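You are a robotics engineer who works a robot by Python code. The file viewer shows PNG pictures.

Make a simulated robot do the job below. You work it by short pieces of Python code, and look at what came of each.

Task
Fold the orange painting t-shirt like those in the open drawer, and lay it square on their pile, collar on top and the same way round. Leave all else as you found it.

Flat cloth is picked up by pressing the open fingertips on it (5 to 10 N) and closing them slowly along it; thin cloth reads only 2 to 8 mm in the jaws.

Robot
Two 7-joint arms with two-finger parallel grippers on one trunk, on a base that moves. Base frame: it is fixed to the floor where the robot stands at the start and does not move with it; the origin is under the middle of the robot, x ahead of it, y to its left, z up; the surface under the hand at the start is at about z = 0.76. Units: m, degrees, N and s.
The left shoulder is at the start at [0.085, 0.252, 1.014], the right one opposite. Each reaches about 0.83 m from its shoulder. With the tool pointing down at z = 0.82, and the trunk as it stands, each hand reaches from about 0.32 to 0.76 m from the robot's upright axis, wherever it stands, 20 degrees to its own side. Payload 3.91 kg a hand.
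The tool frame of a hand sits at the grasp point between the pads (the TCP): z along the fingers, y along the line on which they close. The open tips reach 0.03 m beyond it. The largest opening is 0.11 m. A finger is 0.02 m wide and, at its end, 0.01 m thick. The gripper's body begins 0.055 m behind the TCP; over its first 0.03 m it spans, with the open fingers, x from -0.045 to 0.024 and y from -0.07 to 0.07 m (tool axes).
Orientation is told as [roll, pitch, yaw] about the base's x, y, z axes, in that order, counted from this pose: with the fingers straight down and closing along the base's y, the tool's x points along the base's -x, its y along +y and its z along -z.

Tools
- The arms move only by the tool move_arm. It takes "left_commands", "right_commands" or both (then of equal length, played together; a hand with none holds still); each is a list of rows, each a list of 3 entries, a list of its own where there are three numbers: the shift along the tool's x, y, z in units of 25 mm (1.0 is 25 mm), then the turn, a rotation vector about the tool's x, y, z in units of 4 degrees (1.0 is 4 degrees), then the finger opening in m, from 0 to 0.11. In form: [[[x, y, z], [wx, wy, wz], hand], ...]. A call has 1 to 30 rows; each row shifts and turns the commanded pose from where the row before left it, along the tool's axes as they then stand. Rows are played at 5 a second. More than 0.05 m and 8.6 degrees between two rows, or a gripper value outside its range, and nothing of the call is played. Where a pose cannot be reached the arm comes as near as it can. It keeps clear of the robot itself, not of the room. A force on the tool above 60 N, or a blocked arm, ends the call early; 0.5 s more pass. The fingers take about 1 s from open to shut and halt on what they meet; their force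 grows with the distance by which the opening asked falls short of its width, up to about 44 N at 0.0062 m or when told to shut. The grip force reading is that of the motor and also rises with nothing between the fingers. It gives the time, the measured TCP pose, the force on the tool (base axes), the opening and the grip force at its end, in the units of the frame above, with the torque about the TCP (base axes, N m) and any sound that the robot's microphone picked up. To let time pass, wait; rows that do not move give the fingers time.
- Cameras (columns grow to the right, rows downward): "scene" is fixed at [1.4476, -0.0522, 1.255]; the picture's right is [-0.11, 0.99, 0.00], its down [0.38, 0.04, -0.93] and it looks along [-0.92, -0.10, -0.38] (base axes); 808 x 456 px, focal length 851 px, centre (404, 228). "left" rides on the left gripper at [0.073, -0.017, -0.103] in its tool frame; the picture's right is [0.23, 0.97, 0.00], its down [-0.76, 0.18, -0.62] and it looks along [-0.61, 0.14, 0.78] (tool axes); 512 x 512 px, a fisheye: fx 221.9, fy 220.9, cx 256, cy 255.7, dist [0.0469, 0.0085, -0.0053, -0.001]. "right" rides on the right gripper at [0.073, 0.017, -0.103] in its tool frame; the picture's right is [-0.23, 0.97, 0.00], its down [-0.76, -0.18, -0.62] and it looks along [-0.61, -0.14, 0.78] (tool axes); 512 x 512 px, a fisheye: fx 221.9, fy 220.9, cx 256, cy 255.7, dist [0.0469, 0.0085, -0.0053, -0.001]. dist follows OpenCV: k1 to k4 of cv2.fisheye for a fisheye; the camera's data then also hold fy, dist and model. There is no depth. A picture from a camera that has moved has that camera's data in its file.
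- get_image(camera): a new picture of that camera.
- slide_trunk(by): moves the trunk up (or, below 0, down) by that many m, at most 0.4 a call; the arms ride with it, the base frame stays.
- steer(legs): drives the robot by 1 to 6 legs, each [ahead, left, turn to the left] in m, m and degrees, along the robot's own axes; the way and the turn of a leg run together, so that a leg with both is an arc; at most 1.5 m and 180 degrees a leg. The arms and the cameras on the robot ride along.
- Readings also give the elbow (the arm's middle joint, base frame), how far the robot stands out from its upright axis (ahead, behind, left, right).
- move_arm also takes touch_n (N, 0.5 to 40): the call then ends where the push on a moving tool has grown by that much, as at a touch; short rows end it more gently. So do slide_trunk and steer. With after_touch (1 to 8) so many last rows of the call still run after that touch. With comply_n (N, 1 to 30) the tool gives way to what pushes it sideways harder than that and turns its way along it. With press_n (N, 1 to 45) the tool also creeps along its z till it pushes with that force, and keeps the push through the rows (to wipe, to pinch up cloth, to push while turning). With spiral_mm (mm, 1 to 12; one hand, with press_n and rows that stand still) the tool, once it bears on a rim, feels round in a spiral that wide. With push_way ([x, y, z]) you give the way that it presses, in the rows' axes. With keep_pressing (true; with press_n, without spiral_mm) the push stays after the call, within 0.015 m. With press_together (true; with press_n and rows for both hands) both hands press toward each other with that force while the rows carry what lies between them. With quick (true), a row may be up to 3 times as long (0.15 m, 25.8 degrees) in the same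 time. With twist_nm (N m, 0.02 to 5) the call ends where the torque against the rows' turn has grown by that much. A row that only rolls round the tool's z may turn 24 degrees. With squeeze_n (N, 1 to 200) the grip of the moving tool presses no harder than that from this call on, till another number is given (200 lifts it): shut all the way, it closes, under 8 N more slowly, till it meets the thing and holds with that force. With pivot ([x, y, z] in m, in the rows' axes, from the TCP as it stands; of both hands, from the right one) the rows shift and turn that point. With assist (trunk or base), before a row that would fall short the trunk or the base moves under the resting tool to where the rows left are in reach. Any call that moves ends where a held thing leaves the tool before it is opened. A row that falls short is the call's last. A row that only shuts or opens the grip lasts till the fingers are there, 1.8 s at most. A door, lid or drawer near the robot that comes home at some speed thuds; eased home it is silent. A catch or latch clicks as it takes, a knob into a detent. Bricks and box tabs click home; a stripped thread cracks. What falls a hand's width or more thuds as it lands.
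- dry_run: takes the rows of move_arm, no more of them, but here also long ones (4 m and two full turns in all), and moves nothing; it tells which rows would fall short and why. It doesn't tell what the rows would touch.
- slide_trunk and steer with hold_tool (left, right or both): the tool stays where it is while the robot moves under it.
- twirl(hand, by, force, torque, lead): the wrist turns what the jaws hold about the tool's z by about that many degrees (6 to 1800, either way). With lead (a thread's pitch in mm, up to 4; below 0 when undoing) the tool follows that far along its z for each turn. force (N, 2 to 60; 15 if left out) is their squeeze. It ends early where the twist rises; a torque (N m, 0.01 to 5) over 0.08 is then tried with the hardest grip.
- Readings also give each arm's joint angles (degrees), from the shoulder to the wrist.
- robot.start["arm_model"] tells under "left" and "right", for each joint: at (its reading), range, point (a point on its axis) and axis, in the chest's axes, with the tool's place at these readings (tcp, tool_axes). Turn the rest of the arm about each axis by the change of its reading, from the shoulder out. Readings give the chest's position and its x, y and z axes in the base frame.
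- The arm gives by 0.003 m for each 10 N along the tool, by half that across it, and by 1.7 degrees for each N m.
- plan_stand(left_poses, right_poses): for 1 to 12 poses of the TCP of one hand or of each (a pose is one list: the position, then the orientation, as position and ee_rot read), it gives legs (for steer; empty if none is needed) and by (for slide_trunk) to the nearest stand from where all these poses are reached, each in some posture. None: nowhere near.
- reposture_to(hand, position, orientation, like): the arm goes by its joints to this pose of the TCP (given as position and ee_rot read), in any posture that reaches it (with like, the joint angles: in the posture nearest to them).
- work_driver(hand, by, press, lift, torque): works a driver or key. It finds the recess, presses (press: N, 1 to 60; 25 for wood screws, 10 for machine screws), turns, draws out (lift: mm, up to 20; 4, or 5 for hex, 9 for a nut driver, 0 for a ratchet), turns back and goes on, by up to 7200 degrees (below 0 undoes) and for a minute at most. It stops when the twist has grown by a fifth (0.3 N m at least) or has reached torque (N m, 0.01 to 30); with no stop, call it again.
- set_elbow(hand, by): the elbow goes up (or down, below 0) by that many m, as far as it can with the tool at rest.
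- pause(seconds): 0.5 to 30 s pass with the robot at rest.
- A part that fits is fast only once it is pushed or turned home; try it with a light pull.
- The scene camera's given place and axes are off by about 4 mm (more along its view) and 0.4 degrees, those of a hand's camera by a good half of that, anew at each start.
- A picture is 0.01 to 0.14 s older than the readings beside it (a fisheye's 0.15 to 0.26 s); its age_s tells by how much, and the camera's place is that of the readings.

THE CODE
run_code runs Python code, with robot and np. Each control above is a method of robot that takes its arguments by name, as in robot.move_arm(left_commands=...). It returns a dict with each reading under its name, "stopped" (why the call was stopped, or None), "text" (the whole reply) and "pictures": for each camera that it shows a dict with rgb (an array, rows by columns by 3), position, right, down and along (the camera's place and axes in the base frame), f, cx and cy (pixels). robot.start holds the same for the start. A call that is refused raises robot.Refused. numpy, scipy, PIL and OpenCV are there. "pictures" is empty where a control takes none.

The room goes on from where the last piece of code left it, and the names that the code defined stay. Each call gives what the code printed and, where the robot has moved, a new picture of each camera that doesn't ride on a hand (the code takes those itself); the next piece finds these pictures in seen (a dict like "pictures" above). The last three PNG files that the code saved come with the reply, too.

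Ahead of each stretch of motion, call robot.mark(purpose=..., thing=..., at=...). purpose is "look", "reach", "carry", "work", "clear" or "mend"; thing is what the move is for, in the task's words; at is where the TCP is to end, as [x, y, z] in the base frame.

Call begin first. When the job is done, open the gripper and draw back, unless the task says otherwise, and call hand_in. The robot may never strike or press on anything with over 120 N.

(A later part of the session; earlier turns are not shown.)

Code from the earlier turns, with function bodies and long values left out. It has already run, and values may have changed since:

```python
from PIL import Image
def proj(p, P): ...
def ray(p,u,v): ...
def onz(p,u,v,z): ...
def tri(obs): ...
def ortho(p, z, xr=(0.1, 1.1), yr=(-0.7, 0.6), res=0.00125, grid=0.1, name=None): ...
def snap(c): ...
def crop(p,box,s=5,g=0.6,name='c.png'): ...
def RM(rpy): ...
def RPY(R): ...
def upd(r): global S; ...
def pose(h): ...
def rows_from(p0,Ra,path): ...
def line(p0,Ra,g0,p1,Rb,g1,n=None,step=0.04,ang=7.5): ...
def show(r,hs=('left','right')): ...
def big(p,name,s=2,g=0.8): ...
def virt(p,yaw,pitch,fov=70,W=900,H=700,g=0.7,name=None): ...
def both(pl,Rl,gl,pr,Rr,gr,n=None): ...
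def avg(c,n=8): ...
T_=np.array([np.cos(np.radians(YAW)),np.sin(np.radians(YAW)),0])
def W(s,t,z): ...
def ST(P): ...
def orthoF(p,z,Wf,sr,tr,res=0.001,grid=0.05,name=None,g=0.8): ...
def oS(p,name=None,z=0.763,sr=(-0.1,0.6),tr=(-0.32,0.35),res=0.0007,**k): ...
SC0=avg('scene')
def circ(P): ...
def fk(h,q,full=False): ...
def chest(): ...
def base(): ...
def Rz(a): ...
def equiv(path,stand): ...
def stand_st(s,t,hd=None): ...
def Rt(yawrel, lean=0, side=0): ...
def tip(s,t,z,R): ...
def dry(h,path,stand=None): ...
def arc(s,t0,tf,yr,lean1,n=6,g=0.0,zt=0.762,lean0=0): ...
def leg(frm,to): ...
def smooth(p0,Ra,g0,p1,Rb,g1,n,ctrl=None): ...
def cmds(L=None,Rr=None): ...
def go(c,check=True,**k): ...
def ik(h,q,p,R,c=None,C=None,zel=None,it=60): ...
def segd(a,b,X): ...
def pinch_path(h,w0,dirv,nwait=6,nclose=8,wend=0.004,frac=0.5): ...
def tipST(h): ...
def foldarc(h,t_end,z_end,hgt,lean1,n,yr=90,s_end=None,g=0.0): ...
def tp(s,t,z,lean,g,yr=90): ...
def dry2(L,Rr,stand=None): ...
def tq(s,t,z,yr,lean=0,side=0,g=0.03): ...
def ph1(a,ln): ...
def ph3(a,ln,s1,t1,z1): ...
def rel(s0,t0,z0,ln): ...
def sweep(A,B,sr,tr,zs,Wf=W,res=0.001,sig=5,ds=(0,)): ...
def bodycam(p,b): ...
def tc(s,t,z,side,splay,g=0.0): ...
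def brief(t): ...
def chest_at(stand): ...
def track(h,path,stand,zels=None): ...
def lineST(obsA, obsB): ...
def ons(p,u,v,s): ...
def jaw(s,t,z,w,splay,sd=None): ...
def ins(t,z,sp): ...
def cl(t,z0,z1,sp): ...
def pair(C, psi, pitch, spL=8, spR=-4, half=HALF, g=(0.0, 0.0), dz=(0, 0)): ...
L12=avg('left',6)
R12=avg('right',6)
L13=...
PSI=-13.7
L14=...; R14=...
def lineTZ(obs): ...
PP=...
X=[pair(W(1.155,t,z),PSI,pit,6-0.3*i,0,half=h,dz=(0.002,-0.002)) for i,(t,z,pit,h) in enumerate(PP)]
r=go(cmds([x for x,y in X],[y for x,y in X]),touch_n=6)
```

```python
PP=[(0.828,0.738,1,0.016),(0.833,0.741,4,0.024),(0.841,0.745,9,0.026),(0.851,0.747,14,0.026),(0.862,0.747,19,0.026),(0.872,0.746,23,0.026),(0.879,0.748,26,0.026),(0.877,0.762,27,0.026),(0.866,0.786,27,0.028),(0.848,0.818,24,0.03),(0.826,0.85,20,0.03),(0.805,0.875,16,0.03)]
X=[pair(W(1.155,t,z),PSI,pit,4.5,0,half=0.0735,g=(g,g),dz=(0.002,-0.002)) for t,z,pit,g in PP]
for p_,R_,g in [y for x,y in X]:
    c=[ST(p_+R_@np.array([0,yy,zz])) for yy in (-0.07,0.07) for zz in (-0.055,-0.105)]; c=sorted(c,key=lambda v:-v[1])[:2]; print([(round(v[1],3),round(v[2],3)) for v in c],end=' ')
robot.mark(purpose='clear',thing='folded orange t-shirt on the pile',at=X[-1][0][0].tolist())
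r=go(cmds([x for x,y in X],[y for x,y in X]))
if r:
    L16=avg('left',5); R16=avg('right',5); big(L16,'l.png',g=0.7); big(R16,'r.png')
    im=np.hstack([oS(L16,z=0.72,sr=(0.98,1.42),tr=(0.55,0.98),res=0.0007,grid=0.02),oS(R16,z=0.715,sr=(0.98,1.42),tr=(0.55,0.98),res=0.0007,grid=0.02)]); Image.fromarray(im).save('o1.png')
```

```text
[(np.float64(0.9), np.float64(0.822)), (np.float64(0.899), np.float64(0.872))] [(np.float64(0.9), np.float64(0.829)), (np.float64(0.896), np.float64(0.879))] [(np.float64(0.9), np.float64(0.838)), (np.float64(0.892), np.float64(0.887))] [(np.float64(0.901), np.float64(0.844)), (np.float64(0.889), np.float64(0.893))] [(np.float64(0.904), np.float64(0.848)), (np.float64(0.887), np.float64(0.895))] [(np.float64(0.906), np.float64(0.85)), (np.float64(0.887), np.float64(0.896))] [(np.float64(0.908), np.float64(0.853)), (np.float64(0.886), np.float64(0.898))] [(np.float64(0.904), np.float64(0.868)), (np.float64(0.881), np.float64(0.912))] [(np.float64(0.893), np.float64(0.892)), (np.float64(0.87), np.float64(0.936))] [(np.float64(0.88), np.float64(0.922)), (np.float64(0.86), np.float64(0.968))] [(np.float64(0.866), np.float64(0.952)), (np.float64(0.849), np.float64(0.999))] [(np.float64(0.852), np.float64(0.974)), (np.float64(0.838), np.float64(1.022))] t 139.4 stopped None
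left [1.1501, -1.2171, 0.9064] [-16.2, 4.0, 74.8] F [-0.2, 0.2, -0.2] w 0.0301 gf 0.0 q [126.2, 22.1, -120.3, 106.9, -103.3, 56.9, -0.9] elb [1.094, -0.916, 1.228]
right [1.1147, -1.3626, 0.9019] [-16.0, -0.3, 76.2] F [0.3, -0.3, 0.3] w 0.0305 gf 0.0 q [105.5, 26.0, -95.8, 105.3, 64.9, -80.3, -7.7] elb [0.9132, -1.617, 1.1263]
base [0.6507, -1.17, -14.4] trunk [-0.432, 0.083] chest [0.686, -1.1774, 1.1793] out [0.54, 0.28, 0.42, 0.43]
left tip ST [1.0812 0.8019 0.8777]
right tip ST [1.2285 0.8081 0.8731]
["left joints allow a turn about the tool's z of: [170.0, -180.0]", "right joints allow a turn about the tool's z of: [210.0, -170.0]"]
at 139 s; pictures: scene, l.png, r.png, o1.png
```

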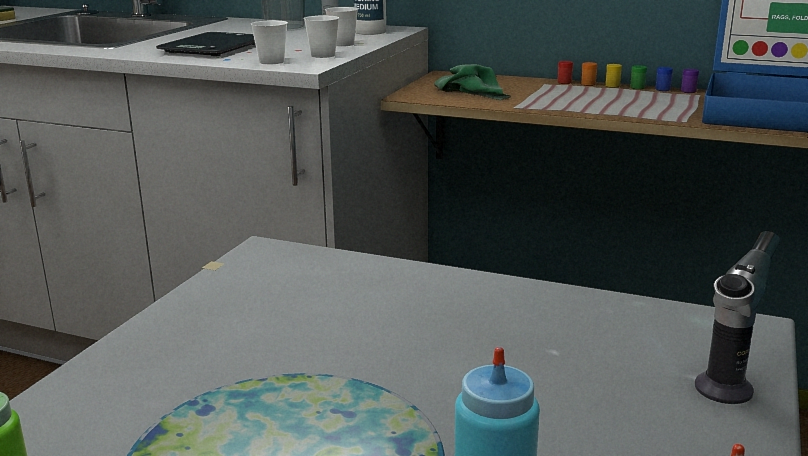

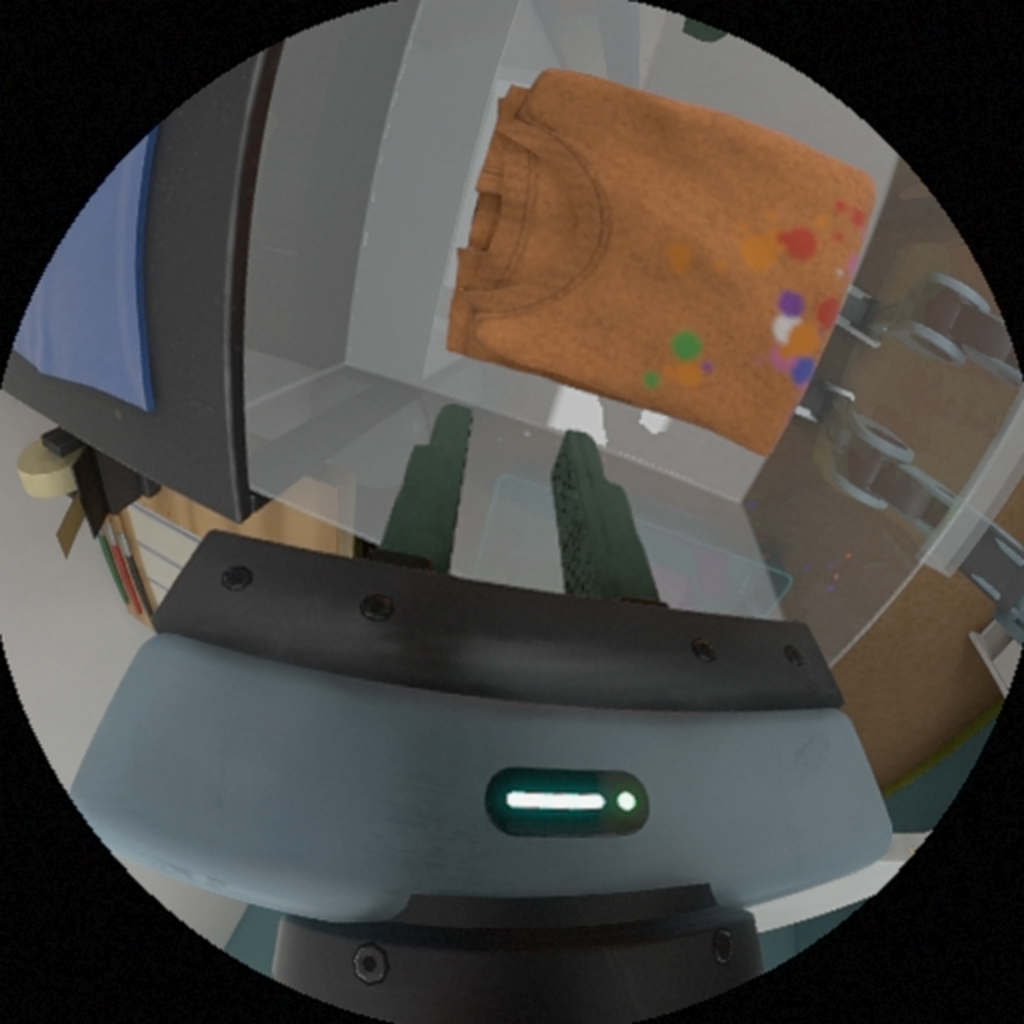

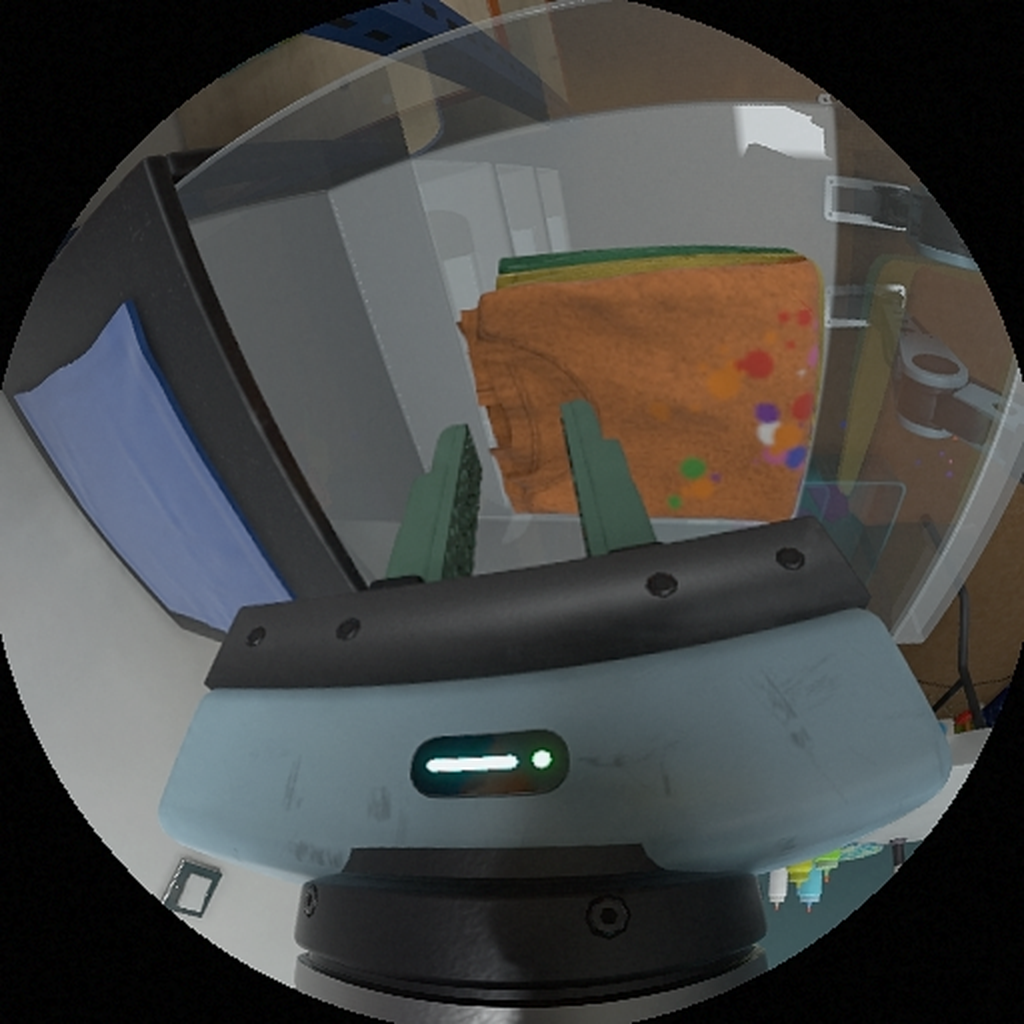

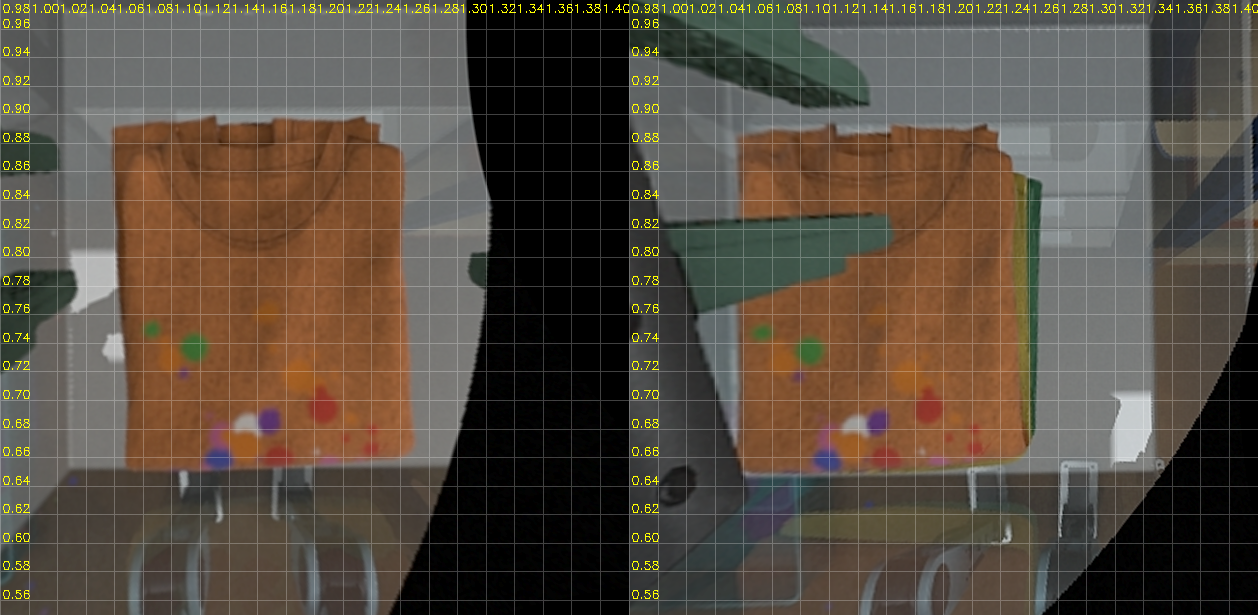

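```python
for nm,o in {'red':[(L16,800,244),(R16,756,364)],'green':[(L16,686,346),(R16,693,468)],'purple':[(L16,791,303),(R16,767,412)],'blue':[(L16,802,371),(R16,795,457)],'orange':[(L16,680,258),(R16,660,410)],'hem R':[(L16,513,87),(R16,463,311)],'flap':[(L16,476,189),(R16,480,405)]}.items():
    X_,e=tri([(p,u/2,v/2) for p,u,v in o]); print(nm,ST(X_).round(3),e)
crop(L16,(210,20,450,240),5,0.7,'c1.png'); crop(R16,(220,110,430,270),6,0.8,'c2.png')
SC=avg('scene',4); Image.fromarray(((SC['rgb'].astype(int)+SC0['rgb'])//2).astype(np.uint8)).save('c3.png')
```

```text
red [1.201 0.701 0.743] [0. 0.]
green [1.116 0.736 0.729] [0.0015 0.0015]
purple [1.167 0.691 0.739] [0.0005 0.0005]
blue [1.133 0.666 0.738] [0. 0.]
orange [1.165 0.76  0.734] [0.0014 0.0014]
hem R [1.24  0.884 0.728] [0.0039 0.0039]
flap [1.17  0.889 0.729] [0.0039 0.0039]
at 139 s; pictures: c1.png, c2.png, c3.png
```

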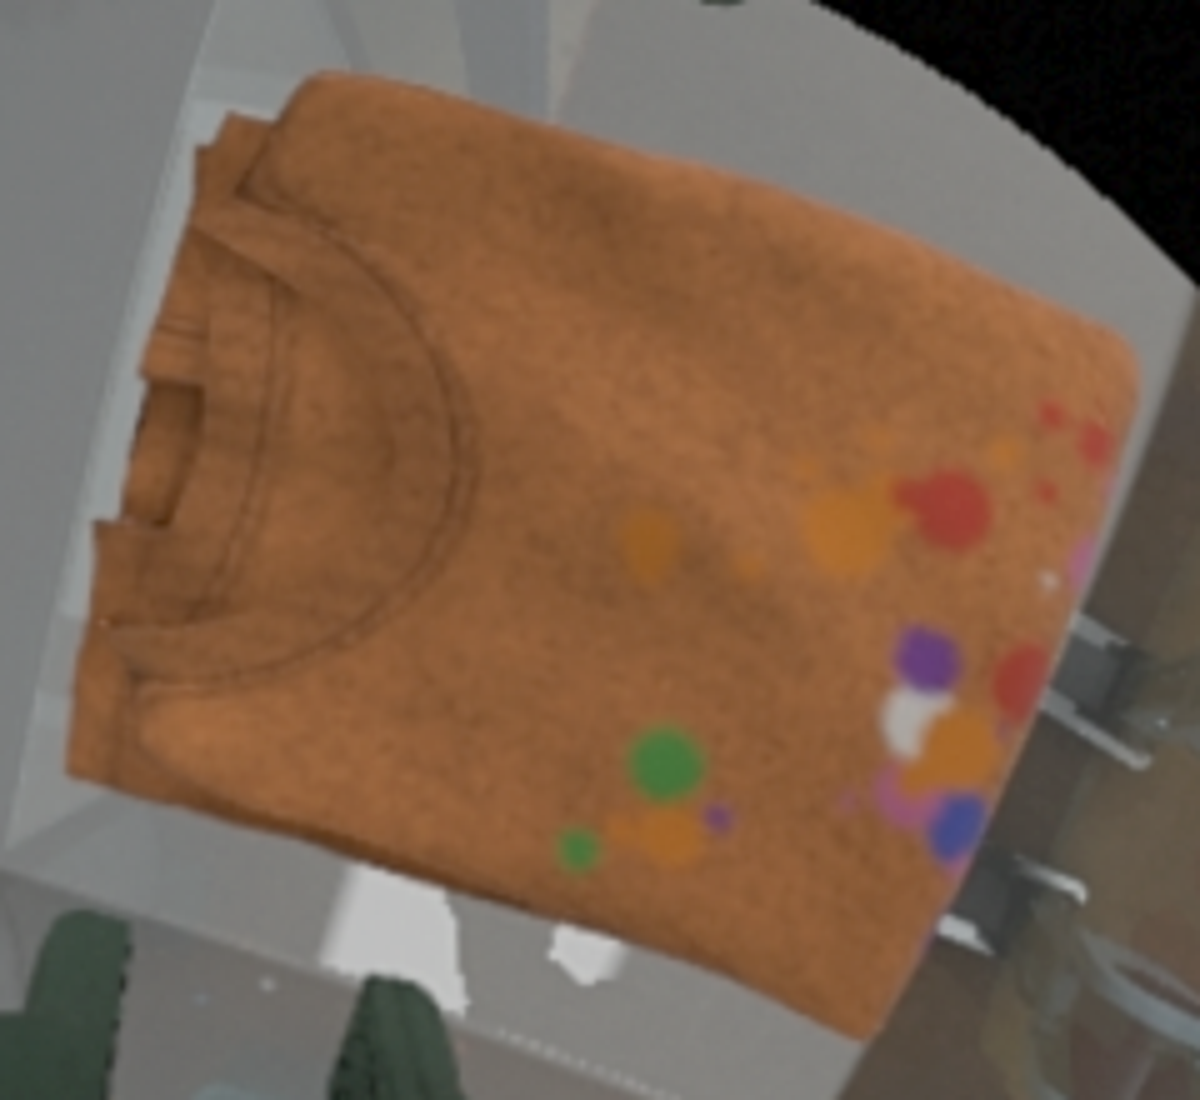

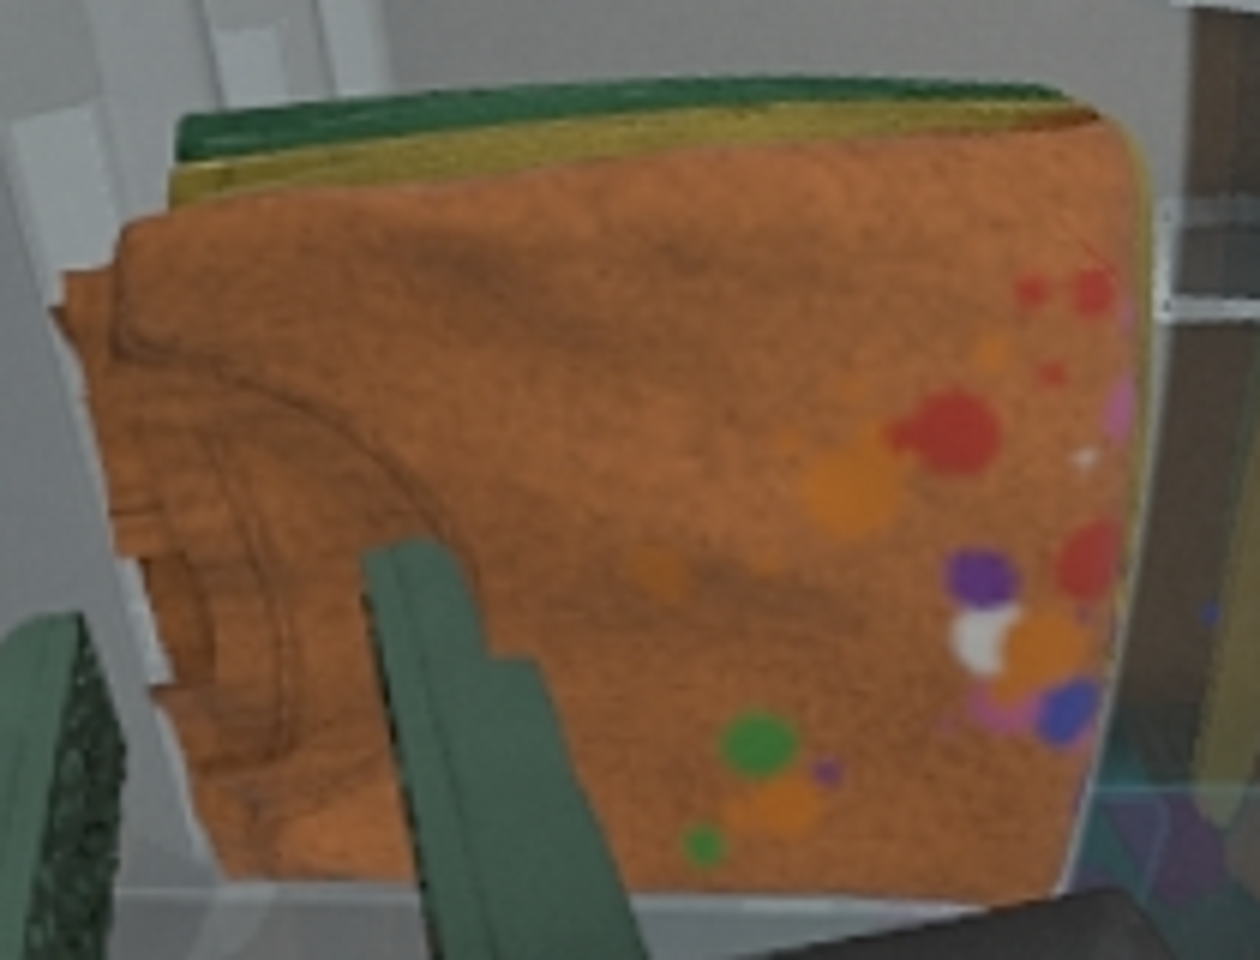

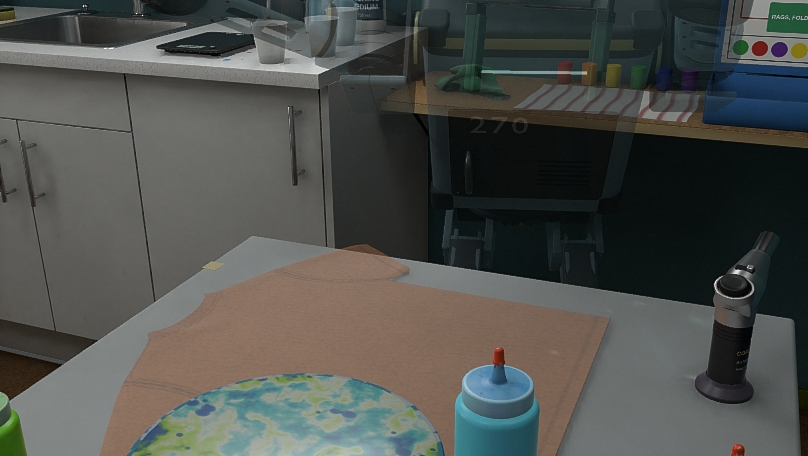

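```python
x,y=pair(W(1.16,0.70,1.02),PSI,12,4.5,0,half=0.13)
L=smooth(*pose('left'),0.03,x[0],x[1],0.09,6,ctrl=W(1.08,0.78,1.0)); Rr=smooth(*pose('right'),0.03,y[0],y[1],0.09,6,ctrl=W(1.23,0.78,1.0))
robot.mark(purpose='clear',thing='open drawer with the pile',at=x[0].tolist())
r=go(cmds(L,Rr))
L17=avg('left',4); R17=avg('right',4); big(L17,'l.png',g=0.7); big(R17,'r.png')
im=np.hstack([oS(L17,z=0.725,sr=(0.98,1.42),tr=(0.55,0.98),res=0.0007,grid=0.02),oS(R17,z=0.72,sr=(0.98,1.42),tr=(0.55,0.98),res=0.0007,grid=0.02)]); Image.fromarray(im).save('o1.png')
```

```text
t 141.2 stopped None
left [1.0628, -1.1385, 1.0493] [-12.1, 4.5, 75.3] F [0.4, 0.5, -0.6] w 0.0898 gf 0.0 q [144.5, 38.8, -111.3, 130.5, -83.9, 69.2, -1.6] elb [1.0448, -0.8149, 1.3072]
right [1.0002, -1.3938, 1.0489] [-12.2, -0.2, 76.2] F [-0.2, 0.3, -0.4] w 0.0898 gf 0.2 q [118.4, 39.4, -83.1, 129.5, 87.5, -95.0, -0.6] elb [0.8622, -1.6751, 1.201]
base [0.6506, -1.17, -14.4] trunk [-0.432, 0.083] chest [0.6853, -1.1767, 1.1802] out [0.45, 0.28, 0.51, 0.51]
left tip ST [1.0302 0.6942 1.0201]
right tip ST [1.2904 0.7049 1.0196]
["left joints allow a turn about the tool's z of: [170.0, -180.0]", "right joints allow a turn about the tool's z of: [170.0, -170.0]"]
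at 141 s; pictures: scene, l.png, r.png, o1.png
```

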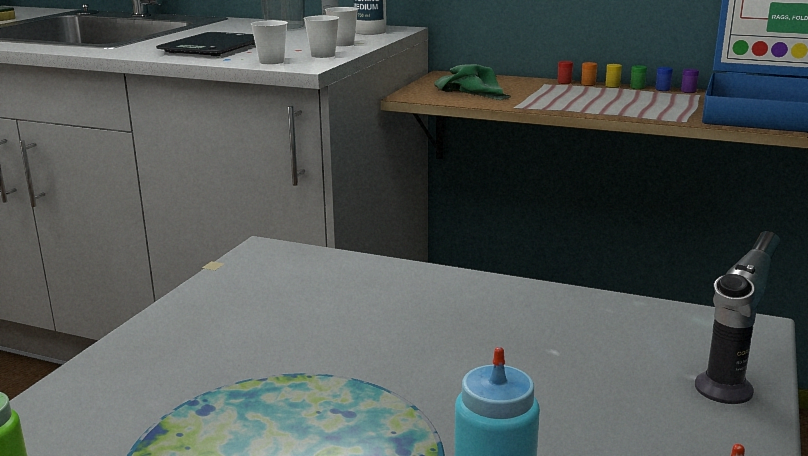

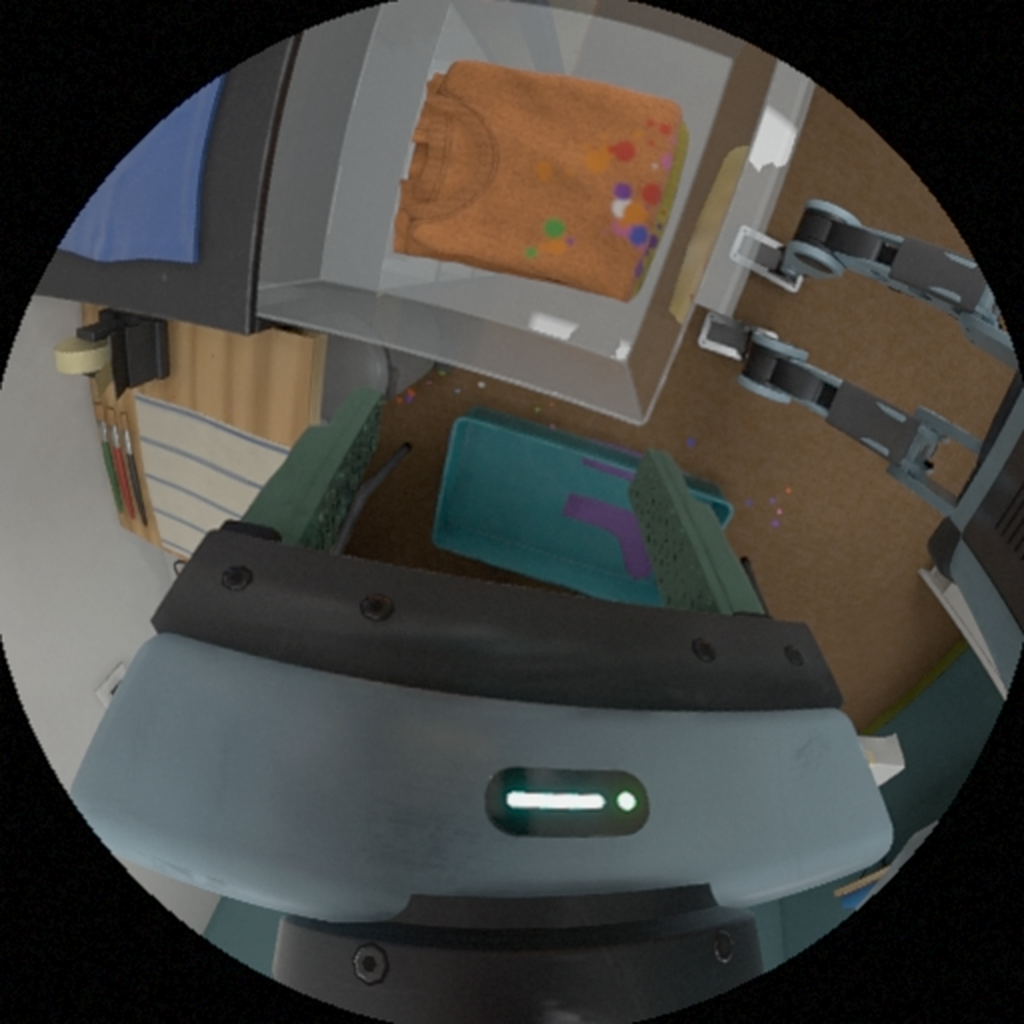

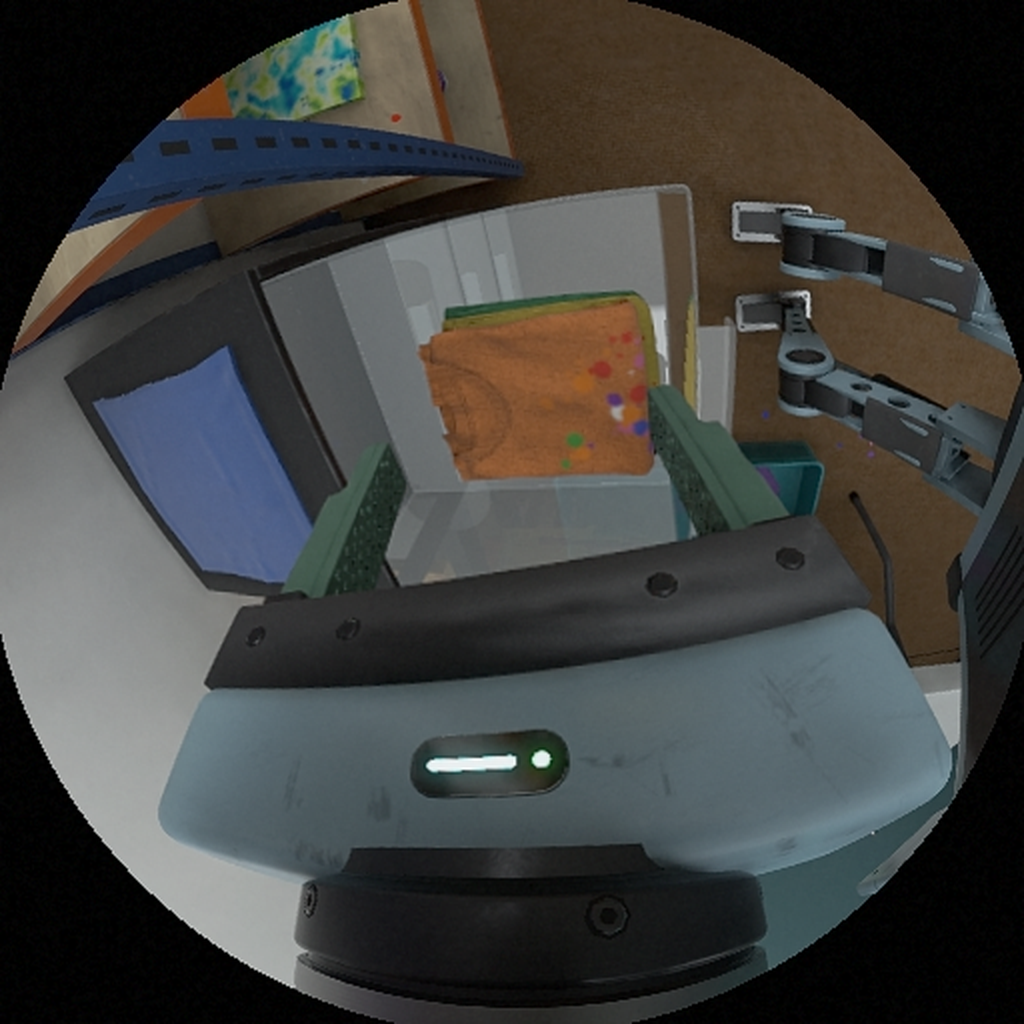

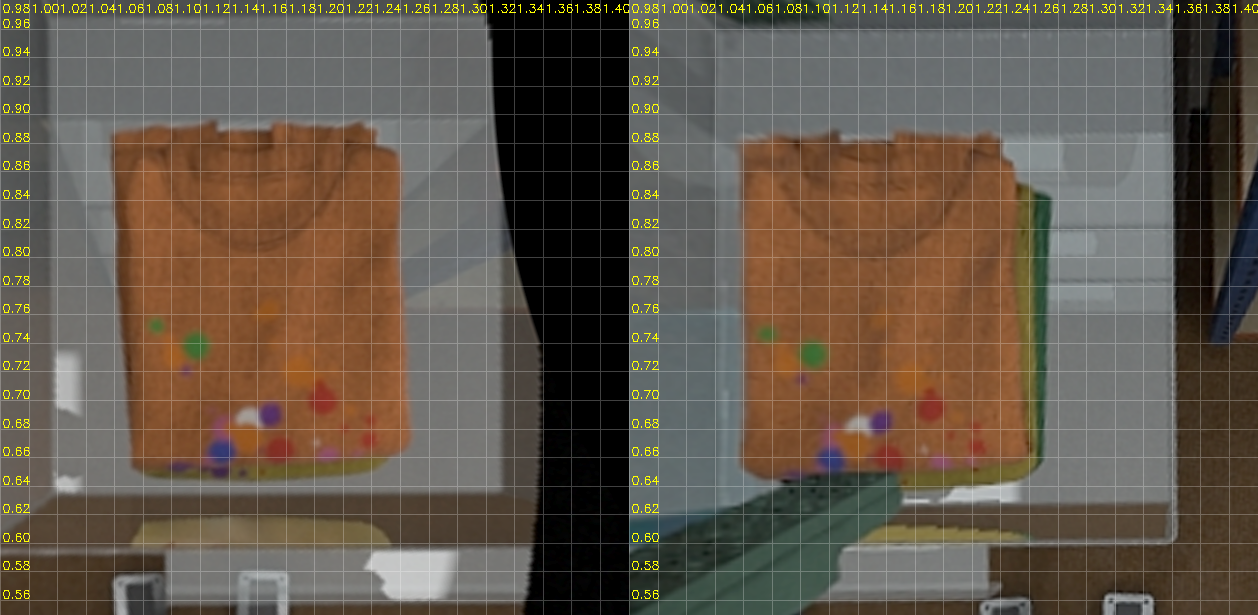

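Request:
hand_in()

```text
Handed in.
```

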